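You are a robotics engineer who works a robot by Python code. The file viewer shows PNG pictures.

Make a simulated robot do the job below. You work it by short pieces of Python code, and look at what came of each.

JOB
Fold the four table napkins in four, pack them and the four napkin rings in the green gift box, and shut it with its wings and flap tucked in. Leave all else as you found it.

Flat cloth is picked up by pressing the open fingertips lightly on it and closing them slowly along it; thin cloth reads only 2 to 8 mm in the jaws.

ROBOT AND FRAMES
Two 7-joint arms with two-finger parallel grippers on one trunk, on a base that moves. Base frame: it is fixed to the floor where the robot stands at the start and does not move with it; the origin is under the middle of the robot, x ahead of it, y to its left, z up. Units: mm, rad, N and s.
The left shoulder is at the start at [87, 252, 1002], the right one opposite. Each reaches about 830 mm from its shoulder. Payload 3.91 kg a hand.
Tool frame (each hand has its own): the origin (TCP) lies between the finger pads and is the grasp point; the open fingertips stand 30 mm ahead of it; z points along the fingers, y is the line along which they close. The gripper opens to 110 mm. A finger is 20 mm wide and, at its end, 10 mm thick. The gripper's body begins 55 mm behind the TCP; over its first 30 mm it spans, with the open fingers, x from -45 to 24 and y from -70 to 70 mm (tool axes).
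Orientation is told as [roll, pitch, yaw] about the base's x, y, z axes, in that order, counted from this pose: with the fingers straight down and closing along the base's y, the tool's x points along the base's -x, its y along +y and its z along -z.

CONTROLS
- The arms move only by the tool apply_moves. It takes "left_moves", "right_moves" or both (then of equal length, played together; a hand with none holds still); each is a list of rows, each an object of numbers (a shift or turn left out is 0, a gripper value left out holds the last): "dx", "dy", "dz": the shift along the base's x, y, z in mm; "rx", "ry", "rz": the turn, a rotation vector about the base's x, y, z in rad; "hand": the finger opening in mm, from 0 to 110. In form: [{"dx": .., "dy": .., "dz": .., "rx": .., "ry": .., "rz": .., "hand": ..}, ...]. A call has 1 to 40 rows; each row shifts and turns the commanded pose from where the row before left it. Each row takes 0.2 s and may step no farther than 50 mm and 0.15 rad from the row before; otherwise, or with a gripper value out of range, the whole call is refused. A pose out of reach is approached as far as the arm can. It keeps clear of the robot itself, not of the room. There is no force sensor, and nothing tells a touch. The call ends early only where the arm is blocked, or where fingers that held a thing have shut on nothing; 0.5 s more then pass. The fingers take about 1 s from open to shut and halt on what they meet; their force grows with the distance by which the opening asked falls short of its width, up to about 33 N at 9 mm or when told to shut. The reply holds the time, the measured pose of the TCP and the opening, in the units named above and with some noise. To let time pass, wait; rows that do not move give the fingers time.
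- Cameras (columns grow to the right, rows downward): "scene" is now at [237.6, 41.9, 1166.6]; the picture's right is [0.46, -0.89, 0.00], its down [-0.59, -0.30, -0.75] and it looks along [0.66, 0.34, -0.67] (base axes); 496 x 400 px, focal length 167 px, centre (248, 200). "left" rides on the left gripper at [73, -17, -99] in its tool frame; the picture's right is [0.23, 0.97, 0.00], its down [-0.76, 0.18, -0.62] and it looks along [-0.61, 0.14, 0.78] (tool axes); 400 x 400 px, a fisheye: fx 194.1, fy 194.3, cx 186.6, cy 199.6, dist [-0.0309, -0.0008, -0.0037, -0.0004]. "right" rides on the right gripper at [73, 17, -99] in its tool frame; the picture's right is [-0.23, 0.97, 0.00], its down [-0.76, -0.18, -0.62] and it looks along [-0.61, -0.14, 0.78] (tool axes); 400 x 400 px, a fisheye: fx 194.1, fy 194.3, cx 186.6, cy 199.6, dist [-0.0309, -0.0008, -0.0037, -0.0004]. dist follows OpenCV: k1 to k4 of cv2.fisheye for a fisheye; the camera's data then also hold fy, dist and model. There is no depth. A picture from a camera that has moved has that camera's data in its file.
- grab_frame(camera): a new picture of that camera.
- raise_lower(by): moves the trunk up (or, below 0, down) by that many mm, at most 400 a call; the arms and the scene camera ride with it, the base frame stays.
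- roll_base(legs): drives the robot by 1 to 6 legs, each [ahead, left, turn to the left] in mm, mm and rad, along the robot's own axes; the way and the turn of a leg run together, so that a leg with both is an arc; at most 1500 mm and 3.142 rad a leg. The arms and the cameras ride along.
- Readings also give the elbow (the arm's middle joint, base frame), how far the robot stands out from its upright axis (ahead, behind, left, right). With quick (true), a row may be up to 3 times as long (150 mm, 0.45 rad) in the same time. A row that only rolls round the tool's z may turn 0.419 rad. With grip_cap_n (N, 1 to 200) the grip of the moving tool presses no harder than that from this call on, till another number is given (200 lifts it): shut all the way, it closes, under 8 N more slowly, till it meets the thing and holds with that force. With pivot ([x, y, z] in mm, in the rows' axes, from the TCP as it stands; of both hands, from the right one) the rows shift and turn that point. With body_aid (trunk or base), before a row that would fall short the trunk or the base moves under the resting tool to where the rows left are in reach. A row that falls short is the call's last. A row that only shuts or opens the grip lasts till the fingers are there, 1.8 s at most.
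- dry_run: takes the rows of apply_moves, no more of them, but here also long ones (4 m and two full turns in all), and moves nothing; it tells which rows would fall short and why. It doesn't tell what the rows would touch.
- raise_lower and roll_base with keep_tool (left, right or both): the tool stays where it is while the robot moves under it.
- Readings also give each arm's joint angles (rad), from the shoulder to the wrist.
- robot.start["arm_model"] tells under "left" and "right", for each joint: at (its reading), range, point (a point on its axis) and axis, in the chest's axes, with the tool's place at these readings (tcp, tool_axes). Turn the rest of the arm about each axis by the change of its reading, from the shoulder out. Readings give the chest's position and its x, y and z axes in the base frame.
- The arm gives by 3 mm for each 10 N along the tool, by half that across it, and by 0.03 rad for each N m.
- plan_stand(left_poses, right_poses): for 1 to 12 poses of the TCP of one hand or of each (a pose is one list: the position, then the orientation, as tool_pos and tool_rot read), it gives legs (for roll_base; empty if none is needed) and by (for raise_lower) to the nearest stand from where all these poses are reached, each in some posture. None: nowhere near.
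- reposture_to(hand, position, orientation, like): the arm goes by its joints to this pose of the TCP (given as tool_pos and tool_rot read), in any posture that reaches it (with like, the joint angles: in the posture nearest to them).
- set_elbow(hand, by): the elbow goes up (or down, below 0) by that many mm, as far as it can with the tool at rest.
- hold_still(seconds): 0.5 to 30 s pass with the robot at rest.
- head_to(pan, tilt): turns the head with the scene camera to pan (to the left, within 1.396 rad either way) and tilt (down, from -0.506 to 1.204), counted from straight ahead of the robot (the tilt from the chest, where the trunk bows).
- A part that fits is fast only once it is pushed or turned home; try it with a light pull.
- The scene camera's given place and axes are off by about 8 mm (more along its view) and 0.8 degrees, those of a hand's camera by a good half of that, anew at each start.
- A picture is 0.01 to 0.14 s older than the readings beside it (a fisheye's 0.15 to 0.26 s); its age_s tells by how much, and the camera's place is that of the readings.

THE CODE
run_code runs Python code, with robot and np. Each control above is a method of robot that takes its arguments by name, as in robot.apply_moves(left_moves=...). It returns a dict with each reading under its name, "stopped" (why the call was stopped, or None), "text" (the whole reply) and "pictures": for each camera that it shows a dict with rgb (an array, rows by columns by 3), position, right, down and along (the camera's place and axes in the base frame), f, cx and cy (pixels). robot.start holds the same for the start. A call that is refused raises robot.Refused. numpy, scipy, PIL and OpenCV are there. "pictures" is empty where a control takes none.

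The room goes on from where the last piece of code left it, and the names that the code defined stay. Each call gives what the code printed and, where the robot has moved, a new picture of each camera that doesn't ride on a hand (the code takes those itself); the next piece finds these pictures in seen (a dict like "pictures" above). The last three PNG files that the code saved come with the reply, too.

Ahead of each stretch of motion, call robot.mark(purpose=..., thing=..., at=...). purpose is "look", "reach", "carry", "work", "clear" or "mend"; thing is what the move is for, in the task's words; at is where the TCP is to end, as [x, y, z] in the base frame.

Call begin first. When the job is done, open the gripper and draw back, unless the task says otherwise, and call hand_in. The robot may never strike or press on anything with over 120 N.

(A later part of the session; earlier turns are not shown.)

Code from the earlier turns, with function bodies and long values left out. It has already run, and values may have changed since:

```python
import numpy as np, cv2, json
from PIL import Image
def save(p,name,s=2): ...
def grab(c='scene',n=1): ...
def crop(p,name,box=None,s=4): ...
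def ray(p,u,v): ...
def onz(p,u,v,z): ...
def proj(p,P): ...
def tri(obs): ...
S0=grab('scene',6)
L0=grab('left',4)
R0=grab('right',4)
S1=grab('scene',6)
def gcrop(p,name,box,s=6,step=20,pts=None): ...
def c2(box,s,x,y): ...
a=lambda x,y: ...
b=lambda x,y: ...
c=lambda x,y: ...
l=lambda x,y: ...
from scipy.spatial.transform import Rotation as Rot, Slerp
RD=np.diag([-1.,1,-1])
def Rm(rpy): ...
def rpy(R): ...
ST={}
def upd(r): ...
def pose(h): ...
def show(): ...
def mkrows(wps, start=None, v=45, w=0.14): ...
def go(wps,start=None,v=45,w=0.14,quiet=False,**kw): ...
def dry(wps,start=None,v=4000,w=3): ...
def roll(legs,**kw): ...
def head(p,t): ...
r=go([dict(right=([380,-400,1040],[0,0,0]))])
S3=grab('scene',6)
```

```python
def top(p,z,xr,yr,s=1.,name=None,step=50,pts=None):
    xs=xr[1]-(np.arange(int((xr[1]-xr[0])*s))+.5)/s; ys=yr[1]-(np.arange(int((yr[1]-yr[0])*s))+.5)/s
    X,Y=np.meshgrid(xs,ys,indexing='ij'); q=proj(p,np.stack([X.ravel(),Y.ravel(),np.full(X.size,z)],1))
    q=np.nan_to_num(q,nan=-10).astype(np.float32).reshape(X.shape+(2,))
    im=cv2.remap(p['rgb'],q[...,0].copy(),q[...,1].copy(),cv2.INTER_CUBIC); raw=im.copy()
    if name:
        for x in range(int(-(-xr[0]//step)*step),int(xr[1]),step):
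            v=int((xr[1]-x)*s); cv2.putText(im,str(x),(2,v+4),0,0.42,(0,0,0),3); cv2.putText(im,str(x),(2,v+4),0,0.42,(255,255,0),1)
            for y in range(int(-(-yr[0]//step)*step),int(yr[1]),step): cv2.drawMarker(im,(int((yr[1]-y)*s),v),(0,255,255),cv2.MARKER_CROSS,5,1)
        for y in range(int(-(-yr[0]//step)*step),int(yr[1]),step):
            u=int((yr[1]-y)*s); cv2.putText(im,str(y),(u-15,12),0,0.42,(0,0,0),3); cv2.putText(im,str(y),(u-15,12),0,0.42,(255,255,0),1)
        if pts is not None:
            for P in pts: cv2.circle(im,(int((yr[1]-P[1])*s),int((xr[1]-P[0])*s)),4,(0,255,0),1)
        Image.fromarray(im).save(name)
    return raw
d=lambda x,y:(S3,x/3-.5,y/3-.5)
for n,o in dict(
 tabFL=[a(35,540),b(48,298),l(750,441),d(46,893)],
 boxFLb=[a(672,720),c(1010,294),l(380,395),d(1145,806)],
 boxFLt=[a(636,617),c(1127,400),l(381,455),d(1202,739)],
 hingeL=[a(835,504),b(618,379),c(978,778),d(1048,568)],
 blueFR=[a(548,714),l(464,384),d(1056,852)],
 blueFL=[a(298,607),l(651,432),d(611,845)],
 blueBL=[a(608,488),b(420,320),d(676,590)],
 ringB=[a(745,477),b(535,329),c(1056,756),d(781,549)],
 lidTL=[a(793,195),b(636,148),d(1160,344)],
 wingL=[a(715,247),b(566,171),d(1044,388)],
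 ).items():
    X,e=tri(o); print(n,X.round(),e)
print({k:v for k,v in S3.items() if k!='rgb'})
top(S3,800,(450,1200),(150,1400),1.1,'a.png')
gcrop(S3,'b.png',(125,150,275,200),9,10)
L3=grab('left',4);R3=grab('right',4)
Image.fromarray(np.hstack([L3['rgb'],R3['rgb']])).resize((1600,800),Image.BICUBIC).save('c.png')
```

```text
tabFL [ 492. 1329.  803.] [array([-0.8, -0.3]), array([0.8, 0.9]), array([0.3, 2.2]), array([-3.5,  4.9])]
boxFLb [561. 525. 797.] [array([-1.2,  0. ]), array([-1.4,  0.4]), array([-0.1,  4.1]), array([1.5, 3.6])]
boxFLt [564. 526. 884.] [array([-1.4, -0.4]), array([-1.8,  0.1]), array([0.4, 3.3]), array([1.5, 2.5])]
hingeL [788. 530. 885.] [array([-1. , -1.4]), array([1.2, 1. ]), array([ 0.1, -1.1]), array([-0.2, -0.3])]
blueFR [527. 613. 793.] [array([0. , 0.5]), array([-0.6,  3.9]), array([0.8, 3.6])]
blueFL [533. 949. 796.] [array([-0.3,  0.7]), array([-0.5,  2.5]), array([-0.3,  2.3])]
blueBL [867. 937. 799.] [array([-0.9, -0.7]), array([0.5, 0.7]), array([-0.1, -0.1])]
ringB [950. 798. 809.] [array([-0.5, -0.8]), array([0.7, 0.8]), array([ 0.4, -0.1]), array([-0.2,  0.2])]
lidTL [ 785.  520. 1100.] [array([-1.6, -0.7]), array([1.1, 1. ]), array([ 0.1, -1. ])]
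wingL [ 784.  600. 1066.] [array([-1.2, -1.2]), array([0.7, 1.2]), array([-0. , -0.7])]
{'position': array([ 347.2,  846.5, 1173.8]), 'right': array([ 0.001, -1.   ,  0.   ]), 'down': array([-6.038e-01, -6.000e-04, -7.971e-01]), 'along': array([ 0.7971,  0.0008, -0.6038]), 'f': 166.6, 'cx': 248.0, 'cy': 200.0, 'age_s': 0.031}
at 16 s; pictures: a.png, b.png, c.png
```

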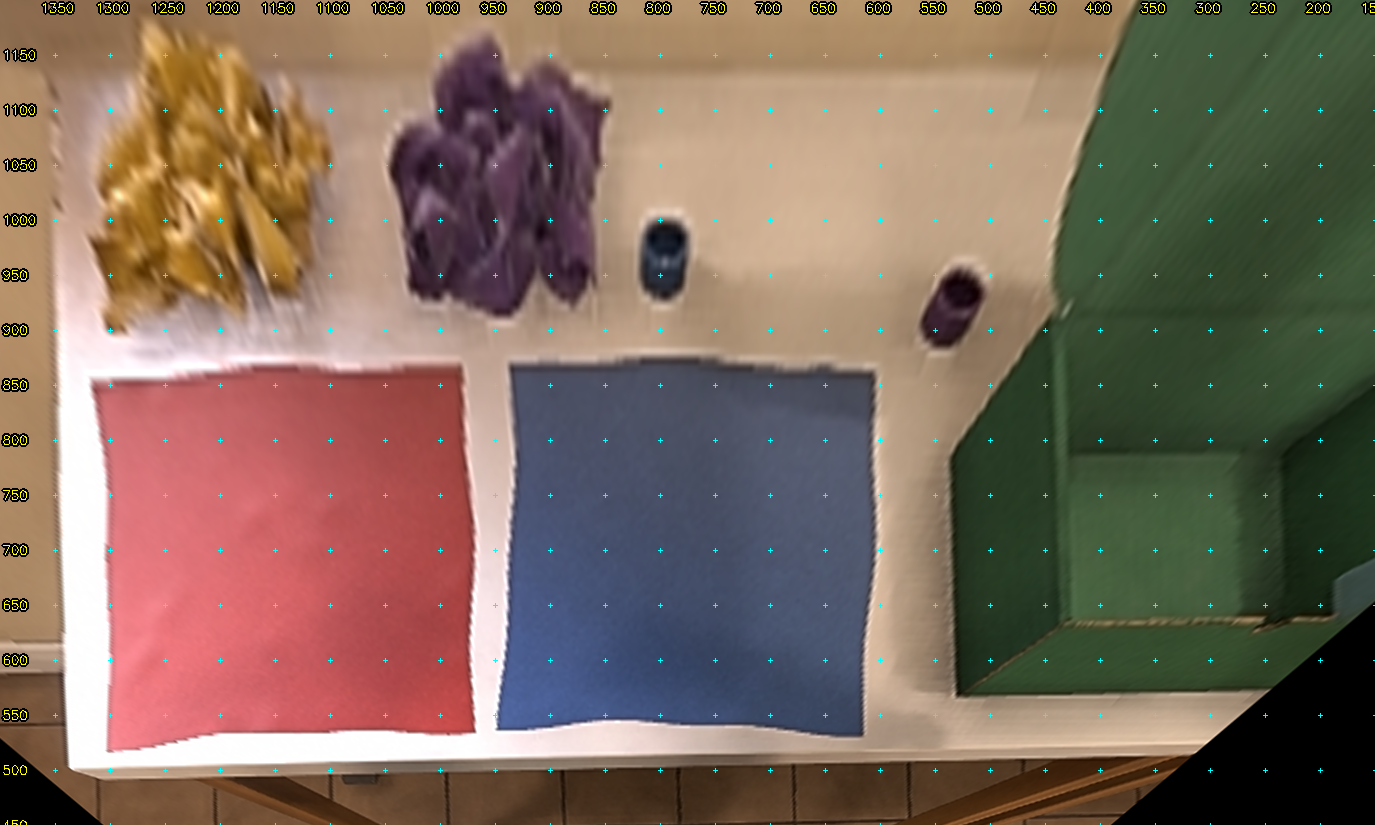

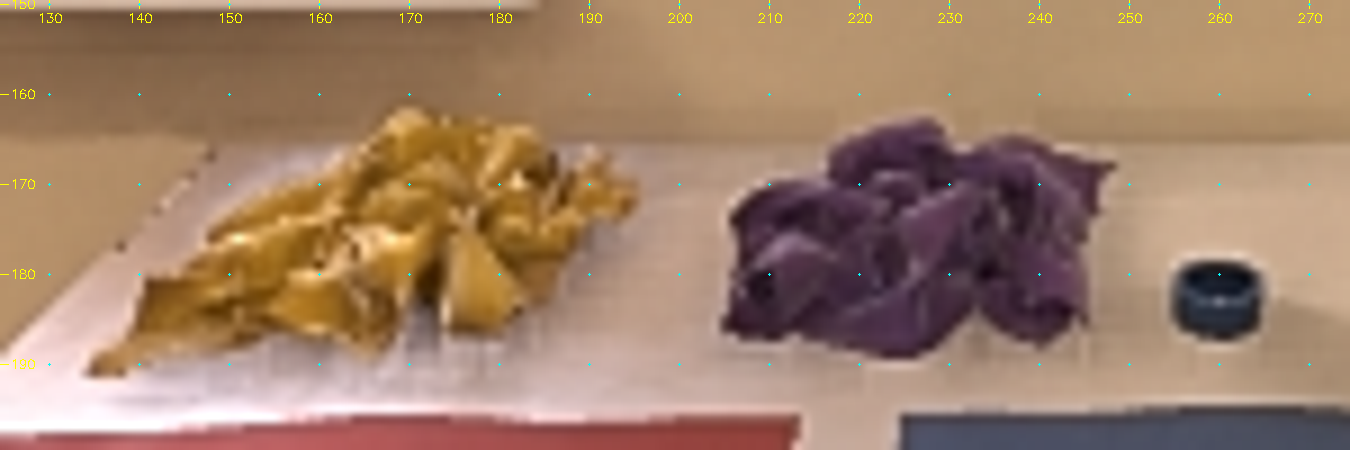

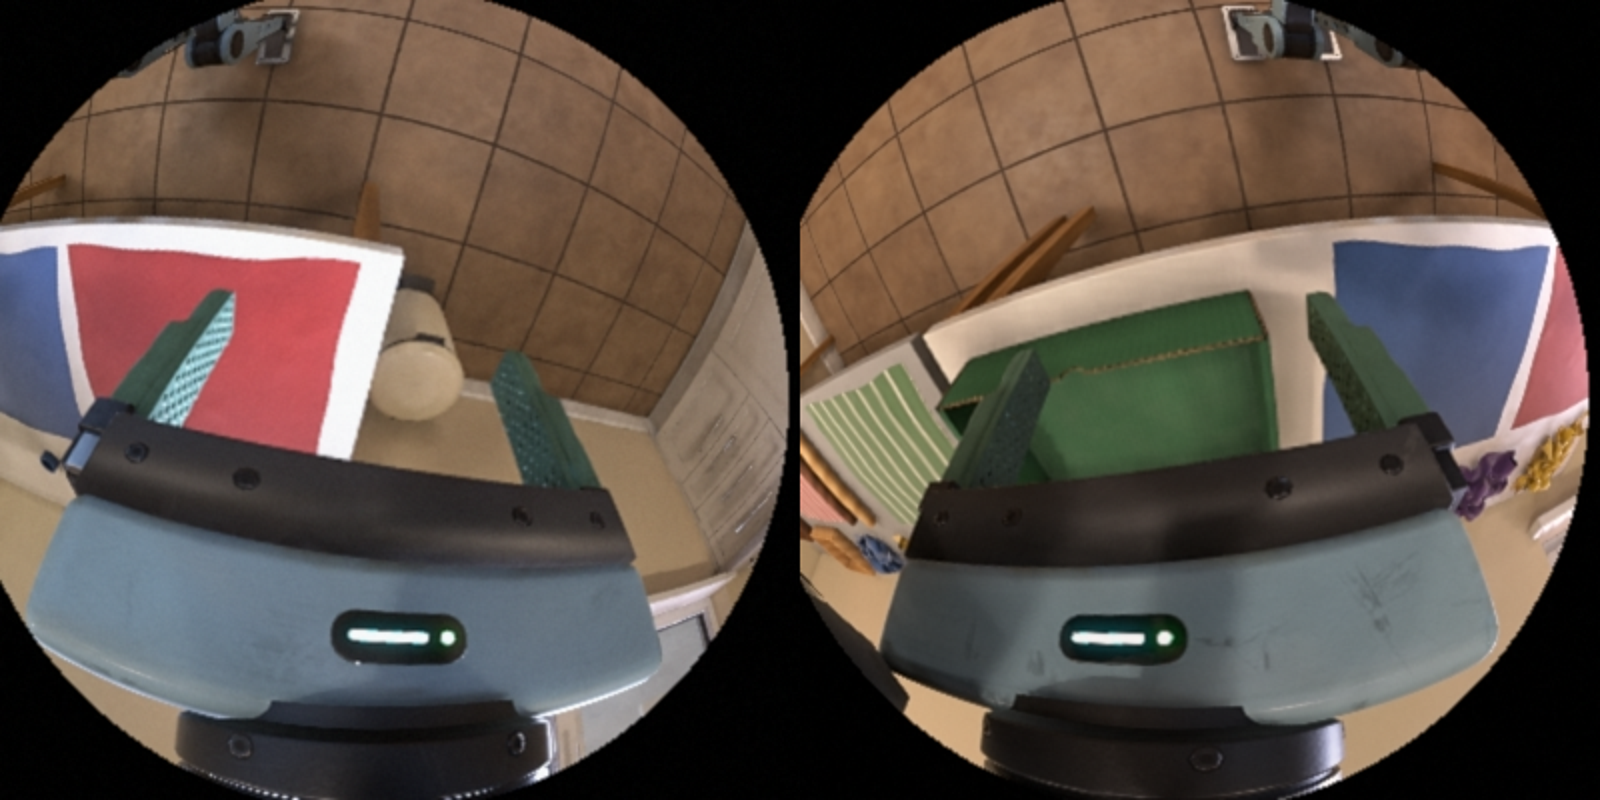

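```python
from scipy.optimize import least_squares
AM=robot.start['arm_model']
def chest(st=None):
    st=st or ST
    return np.array(st['chest position'],float),np.array(st['chest axes'],float).T
def fk(h,q,ch=None,allp=False):
    m=AM[h]; R=np.eye(3); t=np.zeros(3); pts=[]
    for i in range(7):
        ax=np.array(m['axis'][i]); ax=ax/np.linalg.norm(ax); p=np.array(m['point'][i])
        pts.append(R@p+t)
        Ri=Rot.from_rotvec(ax*(q[i]-m['at'][i])).as_matrix(); ti=p-Ri@p
        t=R@ti+t; R=R@Ri
    P=R@np.array(m['tcp'])+t; RR=R@np.array(m['tool_axes']).T
    c,C=ch or chest()
    if allp: return [C@x+c for x in pts+[P]]
    return C@P+c,C@RR
for h in('left','right'):
    P,R=fk(h,ST[h+'_joint angles']); print(P,rpy(R),pose(h)[0]); pp=fk(h,ST[h+'_joint angles'],allp=True); print(np.round(pp)); print(np.linalg.norm(pp[3]-pp[1]),np.linalg.norm(pp[5]-pp[3]),np.linalg.norm(pp[7]-pp[5]))
def ik(h,P,R,q0=None,ch=None,wq=3.):
    q0=np.array(ST[h+'_joint angles'] if q0 is None else q0); rg=np.array(AM[h]['range'])
    R=Rm(R) if np.ndim(R)==1 else R
    def f(q):
        p,r=fk(h,q,ch); return np.r_[p-P,300*Rot.from_matrix(r@R.T).as_rotvec(),wq*.3*(q-q0),wq*((q-rg.mean(1))/(np.ptp(rg,axis=1)/2))**5]
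    s=least_squares(f,np.clip(q0,rg[:,0]+.01,rg[:,1]-.01),bounds=(rg[:,0],rg[:,1]))
    return s.x,np.linalg.norm(s.fun[:6])
Z=827
print(robot.plan_stand(left_poses=[[550,930,Z,0,0,0],[850,920,Z,0,0,0],[700,920,1000,0,0,0]],right_poses=[[550,630,Z,0,0,0],[850,620,Z,0,0,0],[700,620,1000,0,0,0]]))
print(robot.plan_stand(left_poses=[[550,930,Z,0,-.7,0],[850,920,Z,0,0,0],[700,920,1000,0,0,0]],right_poses=[[550,630,Z,0,-.7,0],[850,620,Z,0,0,0],[700,620,1000,0,0,0]]))
print(Rm([0,-.7,0]))
```

```text
[ 467.1941195  1319.50877531 1038.66878558] [0.00120617 0.00885427 0.00161179] [ 467.4 1319.3 1038.6]
[[ 183. 1028. 1002.]
 [ 183. 1098. 1002.]
 [ 171. 1185. 1050.]
 [ 173. 1386. 1172.]
 [ 271. 1381. 1202.]
 [ 469. 1319. 1229.]
 [ 468. 1319. 1174.]
 [ 467. 1320. 1039.]]
334.1625625406028 308.6788185387149 189.99529966615256
[ 478.08614046  466.60076807 1039.10899041] [-0.00202238 -0.00485088  0.00334113] [ 478.6  466.4 1038.9]
[[ 183.  664. 1002.]
 [ 183.  594. 1002.]
 [ 204.  499. 1022.]
 [ 275.  284. 1085.]
 [ 350.  327. 1140.]
 [ 477.  467. 1229.]
 [ 477.  467. 1174.]
 [ 478.  467. 1039.]]
334.15991846352006 308.59131152895566 190.04299807863194
{'stopped': None, 'text': 'legs: [[300.0, 75.0, 0.0], [0.0, 0.0, -0.262]]\nby: 200.0', 'legs': [[300.0, 75.0, 0.0], [0.0, 0.0, -0.262]], 'by': 200.0, 'pictures': {}}
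{'stopped': None, 'text': 'legs: [[225.0, -75.0, 0.0]]\nby: 200.0', 'legs': [[225.0, -75.0, 0.0]], 'by': 200.0, 'pictures': {}}
[[-0.76484219  0.          0.64421769]
 [ 0.          1.          0.        ]
 [-0.64421769  0.         -0.76484219]]
at 16 s; pictures: scene
```

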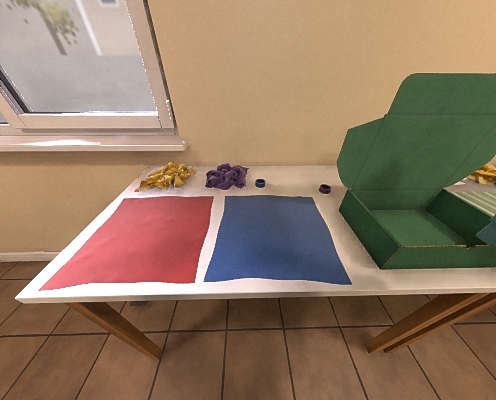

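```python
robot.mark(purpose='reach',thing='blue napkin',at=[850,920,830])
r=upd(robot.raise_lower(by=170,keep_tool='both')); print(r['text'])
S4=grab('scene',6);L4=grab('left',4);R4=grab('right',4)
print({k:v for k,v in S4.items() if k!='rgb'})
Image.fromarray(np.hstack([L4['rgb'],R4['rgb']])).resize((1600,800),Image.BICUBIC).save('c.png')
```

```text
time_s: 19.1
left_tool_pos: [466.9, 1319.2, 1037.4]
left_tool_rot: [0.003, 0.01, 0.0]
left_grip_width: 109.8
left_joint angles: [0.417, 1.885, -0.052, 2.021, 1.84, -1.41, 0.417]
left_elbow: [179.8, 1415.0, 1272.0]
right_tool_pos: [478.7, 466.6, 1037.7]
right_tool_rot: [-0.002, -0.004, 0.002]
right_grip_width: 109.8
right_joint angles: [2.543, 1.365, -2.005, 2.157, 1.726, -1.609, 0.77]
right_elbow: [237.0, 274.1, 1211.1]
trunk travel left (down, up): [-431.0, 83.0]
robot x, y, heading: [95.6, 846.3, -0.003]
stands out: [440.0, 280.0, 640.0, 640.0]
chest position: [132.4, 846.4, 1178.7]
chest axes: [[0.9184, -0.0001, -0.3957], [0.0001, 1.0, 0.0], [0.3957, 0.0, 0.9184]]
head pan, tilt: [0.002, 0.648]
{'position': array([ 289. ,  846.5, 1354.6]), 'right': array([ 9.e-04, -1.e+00,  0.e+00]), 'down': array([-6.039e-01, -5.000e-04, -7.971e-01]), 'along': array([ 7.971e-01,  7.000e-04, -6.039e-01]), 'f': 166.6, 'cx': 248.0, 'cy': 200.0, 'age_s': 0.039}
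at 19 s; pictures: scene, c.png
```

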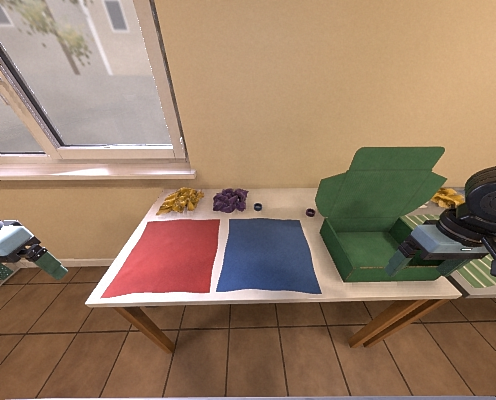

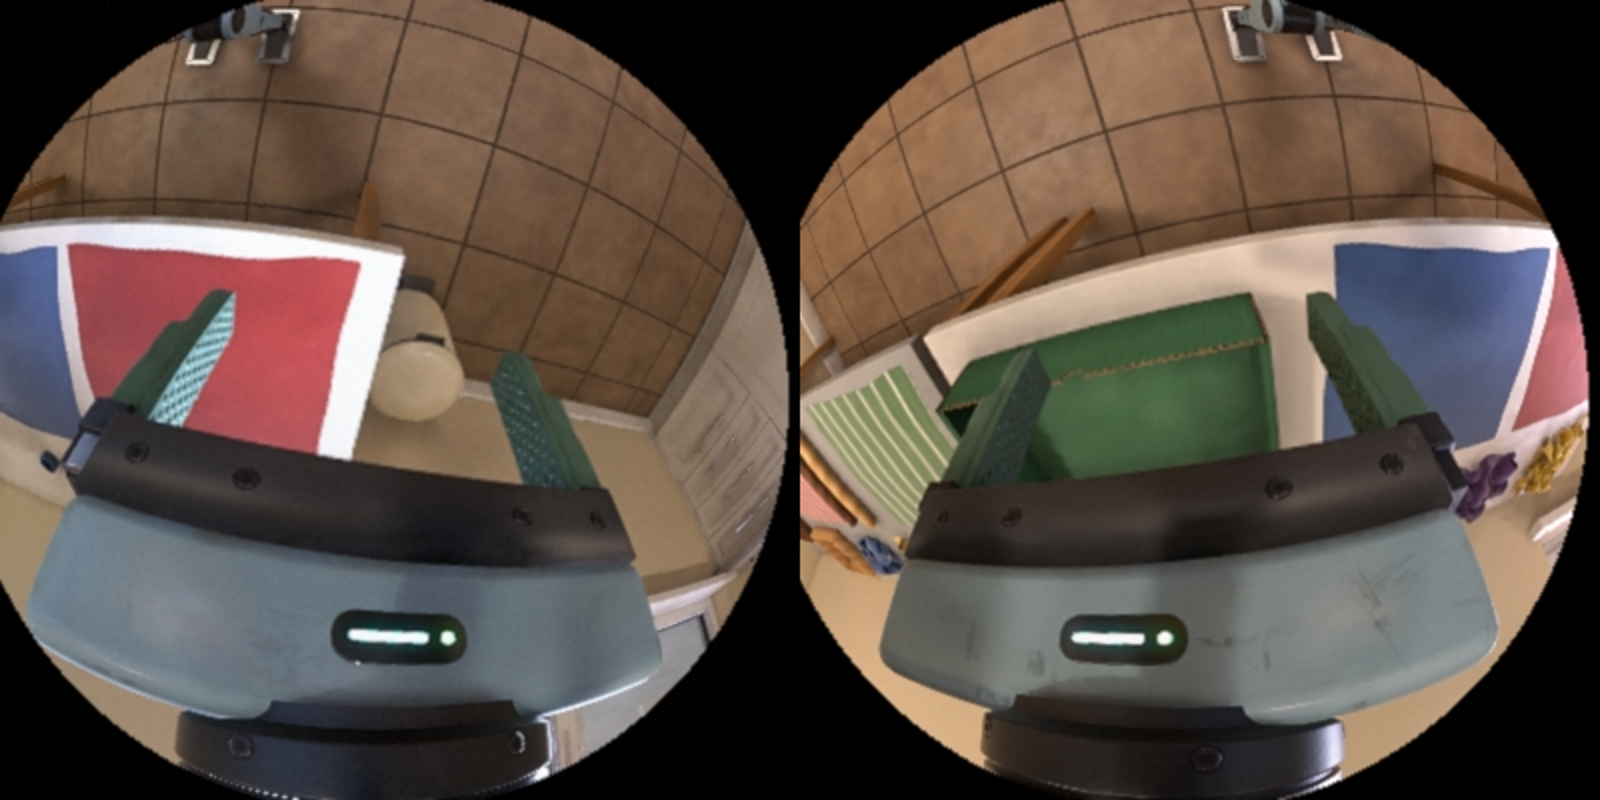

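```python
F=dict(blueFR=[530,613,797],blueFL=[533,949,797],blueBL=[869,937,797],blueBR=[862,602,797],redFR=[533,968,797],redFL=[515,1304,797],redBR=[868,979,797],redBL=[854,1317,797],
 boxFLb=[563,527,797],boxFLt=[564,526,884],boxFRb=[563,212,797],boxFRt=[564,212,884],wingL=[784,600,1066],hingeL=[788,530,885])
V=dict(S0=S0,S1=S1,S3=S3,S4=S4,L0=L0,R0=R0,L3=L4,R3=R4)
def sheet(V,F,name,obs=None,hw=9,s=5):
    W=2*hw*s; out=np.zeros((len(V)*W+20,len(F)*W+30,3),np.uint8)
    for j,n in enumerate(F): cv2.putText(out,n,(30+j*W,14),0,.45,(255,255,255),1)
    for i,(vn,p) in enumerate(V.items()):
        cv2.putText(out,vn,(0,20+i*W+W//2),0,.45,(255,255,255),1)
        for j,(n,P) in enumerate(F.items()):
            if obs is not None:
                if (vn,n) not in obs: continue
                q=np.array(obs[vn,n])
            else: q=proj(p,P)
            if not np.isfinite(q).all(): continue
            M=np.array([[s,0,W/2-q[0]*s],[0,s,W/2-q[1]*s]])
            t=cv2.warpAffine(p['rgb'],M,(W,W),flags=cv2.INTER_CUBIC); cv2.circle(t,(W//2,W//2),1,(255,255,0),-1); t[0]=0;t[:,0]=0
            out[20+i*W:20+(i+1)*W,30+j*W:30+(j+1)*W]=t
    Image.fromarray(out).save(name)
sheet(V,F,'a.png',hw=10)
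```

```text
at 19 s; pictures: a.png
```

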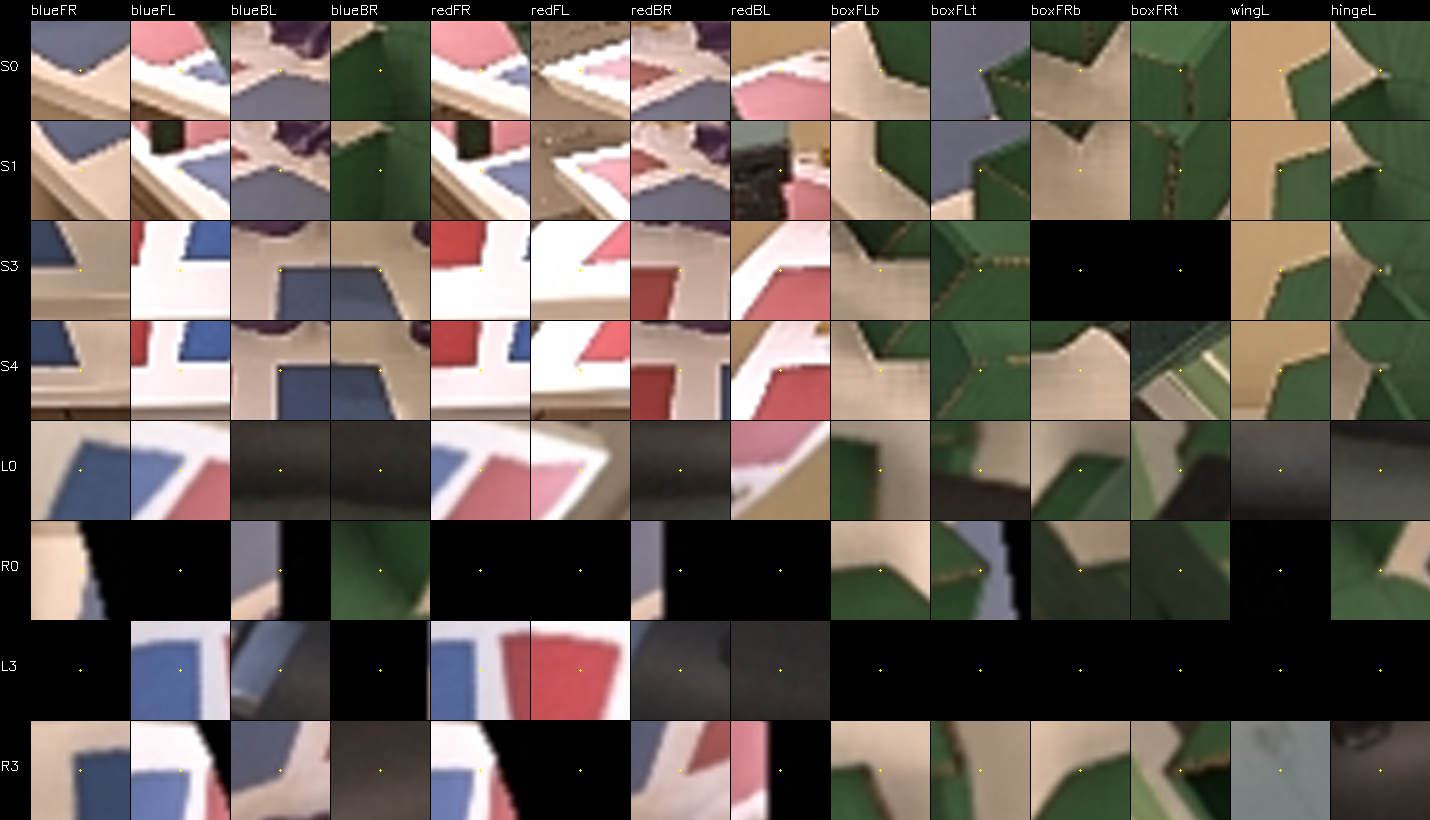

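```python
pk=dict(
S0=dict(blueFR=(80,74),blueFL=(178,70),blueBL=(285,74),redFL=(577,70),redBR=(681,70),redBL=(780,71),boxFLb=(885,73),boxFLt=(984,73),boxFRb=(1088,68),boxFRt=(1187,65),wingL=(1286,76)),
S1=dict(blueFR=(73,162),blueFL=(177,162),blueBL=(278,166),redBR=(670,164),redFL=(571,165),boxFLb=(877,163),boxFLt=(974,160),boxFRb=(1081,143),boxFRt=(1175,141),wingL=(1276,164)),
S3=dict(blueFR=(79,266),blueFL=(183,260),blueBL=(279,268),blueBR=(380,268),redFR=(480,262),redFL=(582,263),redBR=(679,268),redBL=(778,269),boxFLb=(872,260),boxFLt=(976,260),wingL=(1281,272)),
S4=dict(blueFR=(80,365),blueFL=(178,361),blueBL=(279,366),blueBR=(380,365),redFR=(476,363),redFL=(578,366),redBR=(677,366),redBL=(776,370),boxFLb=(877,359),boxFLt=(979,362),wingL=(1279,361)),
L0=dict(blueFR=(82,440),blueFL=(186,455),redFR=(489,456),redFL=(587,461),boxFLb=(879,444),boxFRb=(1076,454)),
R0=dict(boxFLb=(886,566),boxFLt=(990,568)),
L3=dict(blueFL=(200,642),redFR=(500,635),redFL=(621,645)),
R3=dict(blueFR=(74,753),blueFL=(191,771),boxFLb=(868,765),boxFRt=(1165,772),blueBL=(282,773),redBR=(686,775)))
OBS={}
for i,vn in enumerate(V):
    for n,(x,y) in pk[vn].items():
        j=list(F).index(n); OBS[vn,n]=proj(V[vn],F[n])+(np.array([x-80-100*j,y-70-100*i]))/5
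def corr(p,c):
    q=dict(p); M=np.array([p['right'],p['down'],p['along']]).T
    q['position']=np.array(p['position'])+M@c[:3]; M2=M@Rot.from_rotvec(c[3:6]).as_matrix()
    q['right'],q['down'],q['along']=M2.T; return q
def ba(V,F,OBS,flat,extra=None):
    names=[n for n in F if sum(k[1]==n for k in OBS)>0]; vs=list(V)
    def unpack(x):
        C=dict(S=x[0:6],L=x[6:12],R=x[12:18]); zt=x[18]; P=x[19:19+3*len(names)].reshape(-1,3); D=x[19+3*len(names):].reshape(-1,6)
        return C,zt,dict(zip(names,P)),dict(zip(vs,D))
    def f(x):
        C,zt,P,D=unpack(x); r=[]
        W={vn:corr(V[vn],C[vn[0]]+D[vn]) for vn in vs}
        for (vn,n),q in OBS.items(): r+=list((proj(W[vn],P[n])-q)/.5)
        r+=list(C['S']/[6,6,9,.01,.01,.01])+list(C['L']/[3,3,4,.007,.007,.007])+list(C['R']/[3,3,4,.007,.007,.007])
        for vn in vs: r+=list(D[vn]/([1.5]*3+[.002]*3 if vn[0]=='S' else [2]*3+[.005]*3))
        for n in names:
            if flat(n) is not None: r.append((P[n][2]-zt-flat(n))/.7)
        if extra: r+=extra(C,zt,P,W)
        return np.array(r)
    x0=np.r_[np.zeros(18),797,np.ravel([F[n] for n in names]),np.zeros(6*len(vs))]
    s=least_squares(f,x0,loss='soft_l1',x_scale='jac'); C,zt,P,D=unpack(s.x)
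    print('rms px',np.sqrt(np.mean(s.fun[:2*len(OBS)]**2))*.5,'zt',zt)
    for k in C: print(k,C[k][:3].round(1),C[k][3:].round(4))
    return C,zt,P,D
flat=lambda n: 1.5 if n[:3] in('blu','red') else (0 if n in('boxFLb','boxFRb') else None)
CAL,ZT,PP,DD=ba(V,F,OBS,flat)
for n in PP: print(n,PP[n].round(1))
for n in DD: print(n,DD[n][:3].round(1),DD[n][3:].round(4))
```

```text
rms px 0.23699331067868706 zt 795.1449235024802
S [ -2.6   5.3 -14.3] [0.0007 0.0046 0.0009]
L [-1.3  2.8 -2.5] [-0.0036 -0.0017 -0.0053]
R [ 0.8 -2.3  0.5] [-0.0017 -0.0041 -0.0057]
blueFR [519.7 610.2 796.6]
blueFL [526.8 952.5 796.7]
blueBL [865.8 938.  796.2]
blueBR [858.  597.4 796.6]
redFR [525.  972.3 796.8]
redFL [ 507.3 1312.3  796.7]
redBR [864.5 982.8 796.7]
redBL [ 848.8 1324.6  796.6]
boxFLb [557.  523.1 795.3]
boxFLt [555.9 521.8 885.5]
boxFRb [563.1 205.4 795.2]
boxFRt [561.1 206.6 886.5]
wingL [ 779.   595.  1068.1]
S0 [ 0.4 -0.1 -0.1] [ 0.0006 -0.0003 -0.0013]
S1 [-0.1  0.4 -0.2] [-0.0005  0.0006  0.0002]
S3 [-0.7 -0.2  0. ] [ 0.0001 -0.     -0.0002]
S4 [ 0.3  0.2 -0.1] [-0.0002 -0.0001  0.0014]
L0 [ 0.4  0.3 -0.1] [-0.0011  0.0014  0.0013]
R0 [-0.4 -0.1  0.6] [-0.0007 -0.0028 -0.0004]
L3 [-1.   0.6 -0.4] [-0.0006 -0.0025 -0.0048]
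R3 [ 0.8 -0.8 -0.5] [-0.0002  0.0007 -0.0019]
at 19 s; pictures: none, as the robot has not moved
```

```python
def G(c='scene',n=4):
    p=grab(c,n); q=corr(p,CAL[c[0].upper()]); q['raw']={k:v for k,v in p.items() if k!='rgb'}; return q
def tipP(T,rp):
    # TCP for a fingertip-centre position T
    R=Rm(rp) if np.ndim(rp)==1 else rp
    return np.array(T,float)-30*R[:,2]
c0,C0=chest(); b0=np.array(ST['robot x, y, heading'])
def chest_at(x,y,hd=0):
    Rz=Rot.from_euler('z',hd).as_matrix(); return Rz@(c0-[b0[0],b0[1],0])+[x,y,0],Rz@C0
qn=[1.5,0.9,-1.0,1.5,1.2,-1.0,0.5]
for bx,by in[(280,1140),(320,1140),(320,1050),(350,1000)]:
    ch=chest_at(bx,by); print('stand',bx,by)
    for h,T,rp in[('left',[840,1310,795],[0,-.1,0]),('left',[690,1310,950],[0,-.5,0]),('left',[510,1300,800],[0,-.9,0]),('right',[855,995,795],[0,-.1,0]),('right',[690,990,950],[0,-.5,0]),('right',[525,985,800],[0,-.9,0]),('left',[950,1280,795],[0,-.4,0])]:
        q,e=ik(h,tipP(T,rp),rp,qn,ch,wq=1); print(h,T,q.round(2),round(e,1),fk(h,q,ch,True)[3].round())
```

```text
stand 280 1140
left [840, 1310, 795] [ 1.6   0.54 -1.47  1.48  1.17 -1.38  0.95] 0.0 [ 616. 1538. 1062.]
left [690, 1310, 950] [ 1.95  0.83 -1.66  2.49  0.98 -1.57  1.67] 0.0 [ 581. 1618. 1162.]
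left [510, 1300, 800] [-0.61  0.2  -0.52  2.51 -0.89 -0.75  0.72] 4.0 [  69. 1445.  976.]
right [855, 995, 795] [ 1.61  0.45 -1.47  1.38  1.18 -1.38  0.94] 0.0 [ 628.  769. 1062.]
right [690, 990, 950] [ 1.99  0.75 -1.69  2.46  0.99 -1.57  1.73] 0.0 [ 599.  683. 1170.]
right [525, 985, 800] [-0.17  0.59 -0.92  2.51 -0.93 -1.25  1.09] 1.9 [194. 722. 918.]
left [950, 1280, 795] [ 1.53  0.34 -1.32  1.16  0.85 -1.21  0.85] 0.0 [ 629. 1476. 1036.]
stand 320 1140
left [840, 1310, 795] [ 1.58  0.61 -1.5   1.66  1.15 -1.4   1.07] 0.0 [ 643. 1560. 1062.]
left [690, 1310, 950] [ 2.35  0.69 -2.07  2.51  1.08 -1.33  1.9 ] 25.9 [ 634. 1584. 1258.]
left [510, 1300, 800] [-0.16  0.73 -1.16  2.51 -1.13 -1.36  1.29] 1.5 [ 243. 1593.  939.]
right [855, 995, 795] [ 1.6   0.53 -1.5   1.57  1.16 -1.4   1.06] 0.0 [ 657.  746. 1061.]
right [690, 990, 950] [ 1.76  0.7  -1.47  2.51  0.97 -1.78  1.72] 18.9 [ 642.  695. 1114.]
right [525, 985, 800] [-0.16  0.68 -1.09  2.51 -1.08 -1.33  1.23] 1.6 [239. 699. 932.]
left [950, 1280, 795] [ 1.49  0.43 -1.34  1.39  0.81 -1.27  0.98] 0.0 [ 656. 1506. 1030.]
stand 320 1050
left [840, 1310, 795] [ 1.53  0.82 -1.42  1.69  1.17 -1.37  0.89] 0.0 [ 602. 1524. 1066.]
left [690, 1310, 950] [ 2.02  1.2  -1.72  2.51  1.06 -1.39  1.38] 39.5 [ 525. 1601. 1172.]
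left [510, 1300, 800] [-0.92  0.03 -0.02  2.51 -0.16 -0.26  0.16] 16.5 [  59. 1313. 1062.]
right [855, 995, 795] [ 1.63  0.3  -1.54  1.43  1.16 -1.41  1.16] 0.0 [ 683.  729. 1060.]
right [690, 990, 950] [ 2.14  0.35 -1.81  2.41  1.1  -1.58  2.1 ] 0.0 [ 695.  711. 1215.]
right [525, 985, 800] [-0.04  0.38 -1.26  2.36 -1.15 -1.45  1.1 ] 0.0 [245. 702. 878.]
left [950, 1280, 795] [ 1.45  0.63 -1.27  1.45  0.86 -1.21  0.84] 0.0 [ 627. 1474. 1034.]
stand 350 1000
left [840, 1310, 795] [ 1.46  0.98 -1.37  1.8   1.16 -1.35  0.83] 0.0 [ 591. 1511. 1072.]
left [690, 1310, 950] [ 1.61  1.48 -1.29  2.51  1.13 -1.31  1.07] 57.6 [ 464. 1581. 1157.]
left [510, 1300, 800] [-0.12  1.35 -1.31  2.51 -1.23 -1.37  1.94] 6.7 [ 361. 1570. 1079.]
right [855, 995, 795] [ 1.64  0.2  -1.58  1.45  1.15 -1.43  1.29] 0.0 [ 718.  712. 1059.]
right [690, 990, 950] [ 2.19  0.13 -1.81  2.35  1.17 -1.58  2.26] 0.0 [ 733.  735. 1233.]
right [525, 985, 800] [-0.08  0.24 -1.35  2.23 -1.27 -1.48  1.12] 0.0 [256. 698. 876.]
left [950, 1280, 795] [ 1.39  0.79 -1.24  1.59  0.88 -1.19  0.82] 0.0 [ 623. 1468. 1038.]
at 19 s; pictures: none, as the robot has not moved
```

```python
robot.mark(purpose='reach',thing='red napkin',at=[845,1295,826])
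roll([[115,295,0]]); head(0,0.95)
S5=G('scene',6)
top(S5,ZT+1.5,(450,1200),(550,1400),1.4,'a.png',pts=[PP[n] for n in PP if n[:3] in('red','blu')])
gcrop(S5,'b.png',(180,100,360,180),7,10)
def W(**k): return k
print(dry([W(left=([840,1295,900],[0,0,0]),right=([853,1010,900],[0,0,0])),W(left=([840,1295,826],[0,0,0]),right=([853,1010,826],[0,0,0])),
 W(left=(tipP([690,1290,940],[0,-.45,0]),[0,-.45,0]),right=(tipP([690,1005,940],[0,-.45,0]),[0,-.45,0])),
 W(left=(tipP([510,1285,810],[0,-.9,0]),[0,-.9,0]),right=(tipP([525,1000,810],[0,-.9,0]),[0,-.9,0]))]))
```

```text
left [585.4, 1617.1, 1038.5] [0.005, 0.01, 0.004] w 109.8 q [0.415, 1.887, -0.051, 2.019, 1.841, -1.41, 0.417] elb [298.0, 1711.9, 1273.0]
right [599.8, 764.2, 1038.6] [0.0, -0.005, 0.006] w 109.8 q [2.545, 1.365, -2.004, 2.157, 1.728, -1.611, 0.77] elb [359.1, 571.1, 1210.9]
base [215.5, 1144.6, 0.005] chest [252.0, 1142.6, 1178.5] trunk [-431.0, 83.0] stop None t 22.4
left hand would fall short: row 1, 2, 3, 4 (row 1: joint 1, 2 at its end (1 is at the shoulder); short by 80.0 mm and 0.0 rad; another posture of the arm reaches the last pose; with body_aid the robot looks for a place from which the rows are in reach)
right hand would fall short: row 4 (row 4: joint 4 at its end (1 is at the shoulder); short by 101.0 mm and 0.192 rad; another posture of the arm reaches the last pose; with body_aid the robot looks for a place from which the rows are in reach)
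at 24 s; pictures: scene, a.png, b.png
```

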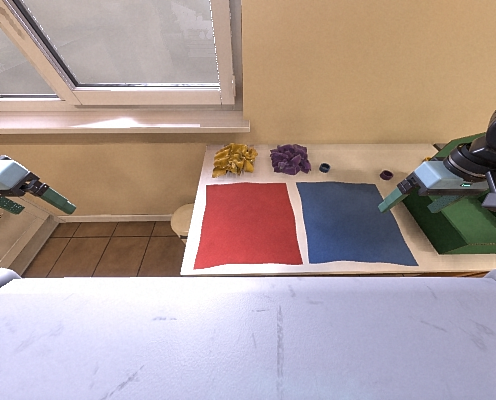

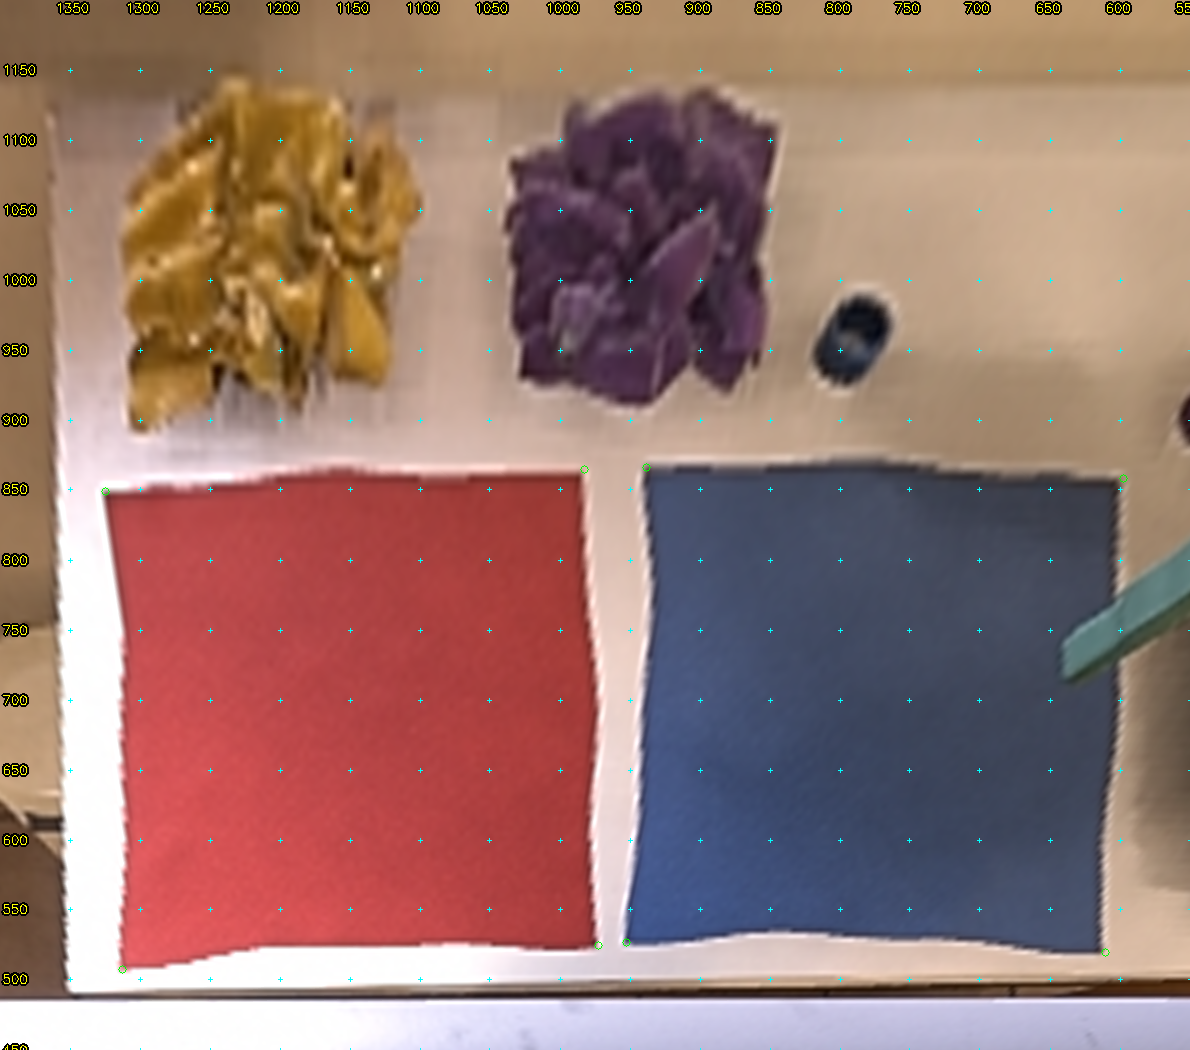

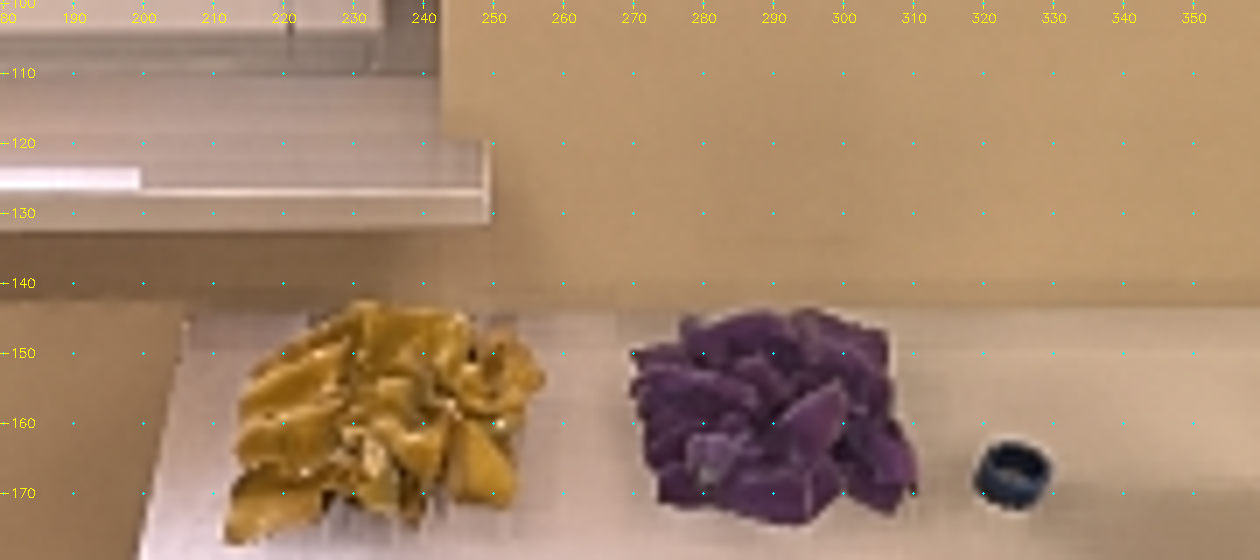

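```python
robot.mark(purpose='reach',thing='red napkin, far corners',at=[838,1297,826])
q,e=ik('left',np.array([838,1297,915.]),[0,0,0],[1.7,.6,-1.5,1.5,1.17,-1.38,.95]); print(q,e)
r=upd(robot.reposture_to(hand='left',position=[838,1297,915],orientation=[0,0,0],like=[float(x) for x in q])); show()
wp=[W(left=([838,1297,860],[0,0,0],40),right=([852,1009,860],[0,0,0],40))]
print(dry(wp))
```

```text
[ 1.88130617  0.3409047  -1.60821434  1.07683868  1.52359797 -1.46633074
  0.73591406] 0.008776669947244218
left [838.5, 1297.9, 915.1] [0.003, 0.0, 0.002] w 109.8 q [1.847, 0.34, -1.539, 1.073, 1.466, -1.503, 0.735] elb [591.0, 1478.9, 1129.8]
right [600.1, 764.9, 1038.8] [-0.001, -0.005, 0.006] w 109.8 q [2.546, 1.365, -2.004, 2.159, 1.728, -1.611, 0.77] elb [360.0, 571.1, 1210.9]
base [215.7, 1144.9, 0.005] chest [252.3, 1143.5, 1178.6] trunk [-431.0, 83.0] stop None t 27.7
every row is in reach
at 28 s; pictures: scene
```

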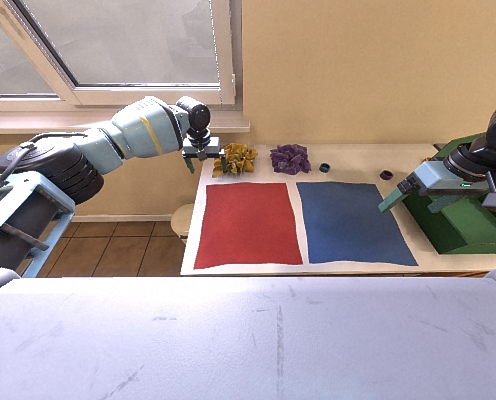

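```python
def hands(name='c.png',n=3,s=2,pts=None):
    global HL,HR
    HL=G('left',n);HR=G('right',n); ims=[]
    for p in(HL,HR):
        im=cv2.resize(p['rgb'][20:300,20:380],None,fx=s,fy=s,interpolation=cv2.INTER_CUBIC)
        if pts is not None:
            for q in np.atleast_2d(proj(p,np.array(pts))):
                cv2.drawMarker(im,(int((q[0]-20+.5)*s),int((q[1]-20+.5)*s)),(0,255,0),cv2.MARKER_CROSS,9,1)
        ims.append(im)
    Image.fromarray(np.hstack(ims)).save(name)
L5=G('left',4)
go([W(left=([838,1297,880],[0,0,0],40),right=([852,1009,900],[0,0,0],40),ramp=1),W(left=([838,1297,838],None),right=([852,1009,838],None),v=30)])
def tips(h,w=None):
    P,R=pose(h); w=ST[h+'_grip_width'] if w is None else w
    return [P+R@[sx*10,sy*w/2,30] for sx in(-1,1) for sy in(-1,1)]
hands(pts=[PP['redBL'],PP['redBR']]+tips('left')+tips('right'))
S6=G(); gcrop(S6,'a.png',(170,110,330,230),8,0,pts=tips('left')+tips('right'))
```

```text
left [836.8, 1296.1, 838.5] [0.0, -0.002, 0.0] w 40.3 q [1.723, 0.3, -1.555, 0.983, 1.4, -1.386, 0.695] elb [586.0, 1465.9, 1089.0]
right [852.1, 1009.1, 838.0] [0.002, 0.0, 0.0] w 39.9 q [1.887, 0.183, -1.96, 0.838, 1.784, -1.211, 0.637] elb [602.2, 859.0, 1130.1]
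base [215.7, 1144.8, 0.005] chest [252.2, 1143.1, 1178.9] trunk [-431.0, 83.0] stop None t 30.5
at 30 s; pictures: scene, c.png, a.png
```

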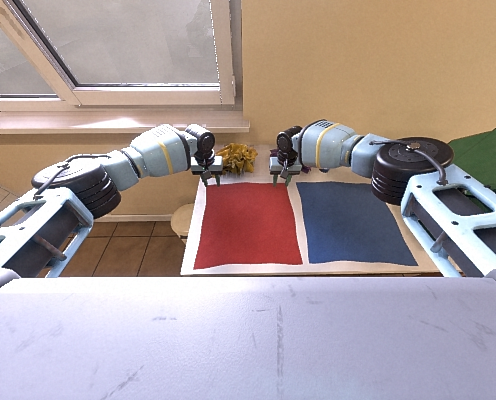

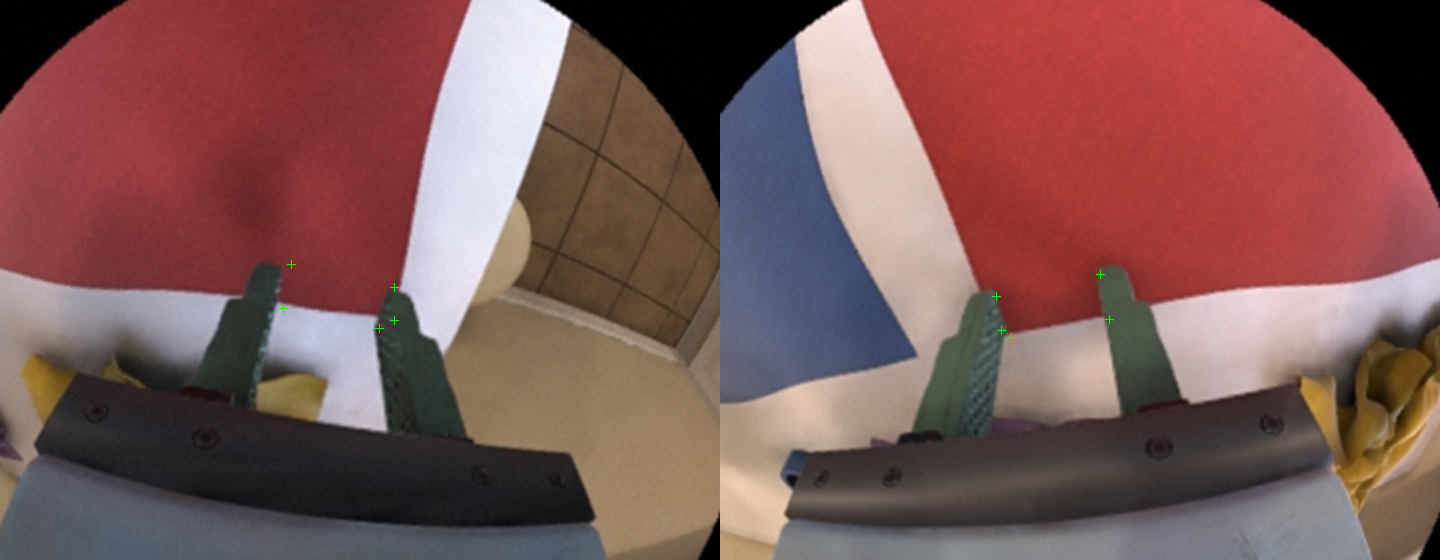

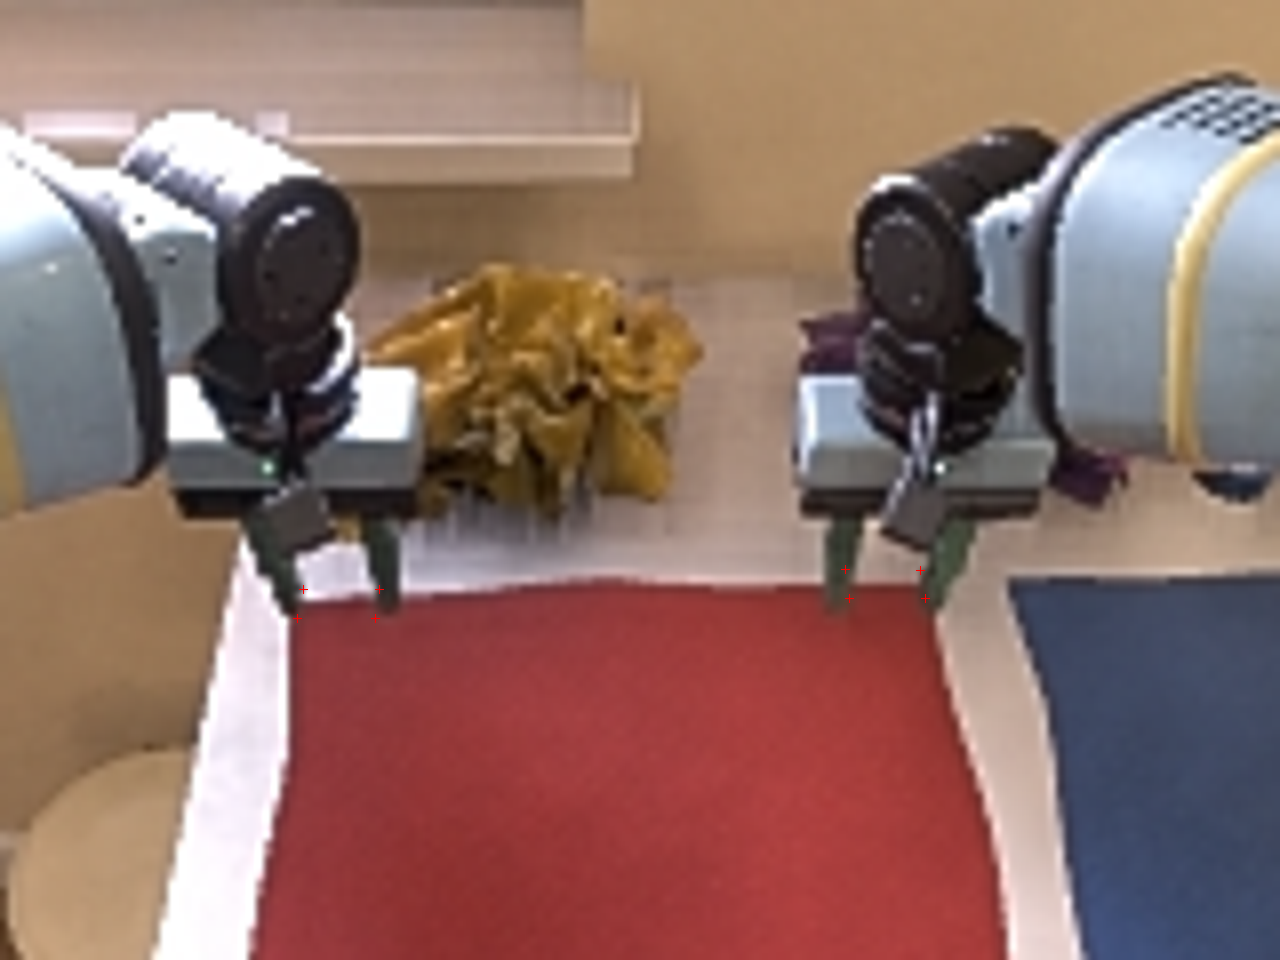

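```python
def rel(n=1,quiet=True,kw={},**hs):
    # hs: left=(dx,dy,dz[,rx,ry,rz[,hand]])
    mv={}
    for h,t in hs.items():
        t=list(t)+[0]*(6-len(t)); row=dict(zip(['dx','dy','dz','rx','ry','rz'],[float(x)/n for x in t[:6]]))
        if len(t)>6: row['hand']=float(t[6])
        mv[h+'_moves']=[dict(row) for _ in range(n)]
    r=upd(robot.apply_moves(**mv,**kw))
    if r['stopped']: print('STOPPED',r['stopped'])
    if not quiet: show()
    return r
z0={h:pose(h)[0][2] for h in('left','right')}; tot={h:0 for h in z0}
for step in[7,3,2,2,2,2,2]:
    act={h:(0,0,-step) for h in z0 if (pose(h)[0][2]-(z0[h]-tot[h]))<1.2}
    if not act: break
    rel(**act)
    for h in act: tot[h]+=step
    print({h:(round(z0[h]-tot[h],1),ST[h+'_tool_pos'],ST[h+'_tool_rot']) for h in z0})
hands(pts=tips('left')+tips('right'))
```

```text
{'left': (np.float64(831.5), [836.5, 1296.4, 831.2], [-0.002, -0.003, 0.0]), 'right': (np.float64(831.0), [852.2, 1009.2, 835.2], [0.005, -0.004, 0.0])}
{'left': (np.float64(828.5), [837.0, 1296.7, 828.2], [0.0, -0.003, 0.0]), 'right': (np.float64(831.0), [852.2, 1009.1, 835.2], [0.005, -0.004, 0.0])}
{'left': (np.float64(826.5), [836.9, 1296.3, 826.4], [0.0, -0.002, 0.0]), 'right': (np.float64(831.0), [852.2, 1009.1, 835.2], [0.005, -0.004, 0.0])}
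{'left': (np.float64(824.5), [837.3, 1295.8, 826.3], [0.002, -0.003, 0.002]), 'right': (np.float64(831.0), [852.2, 1009.1, 835.2], [0.005, -0.004, -0.002])}
at 33 s; pictures: scene, c.png
```

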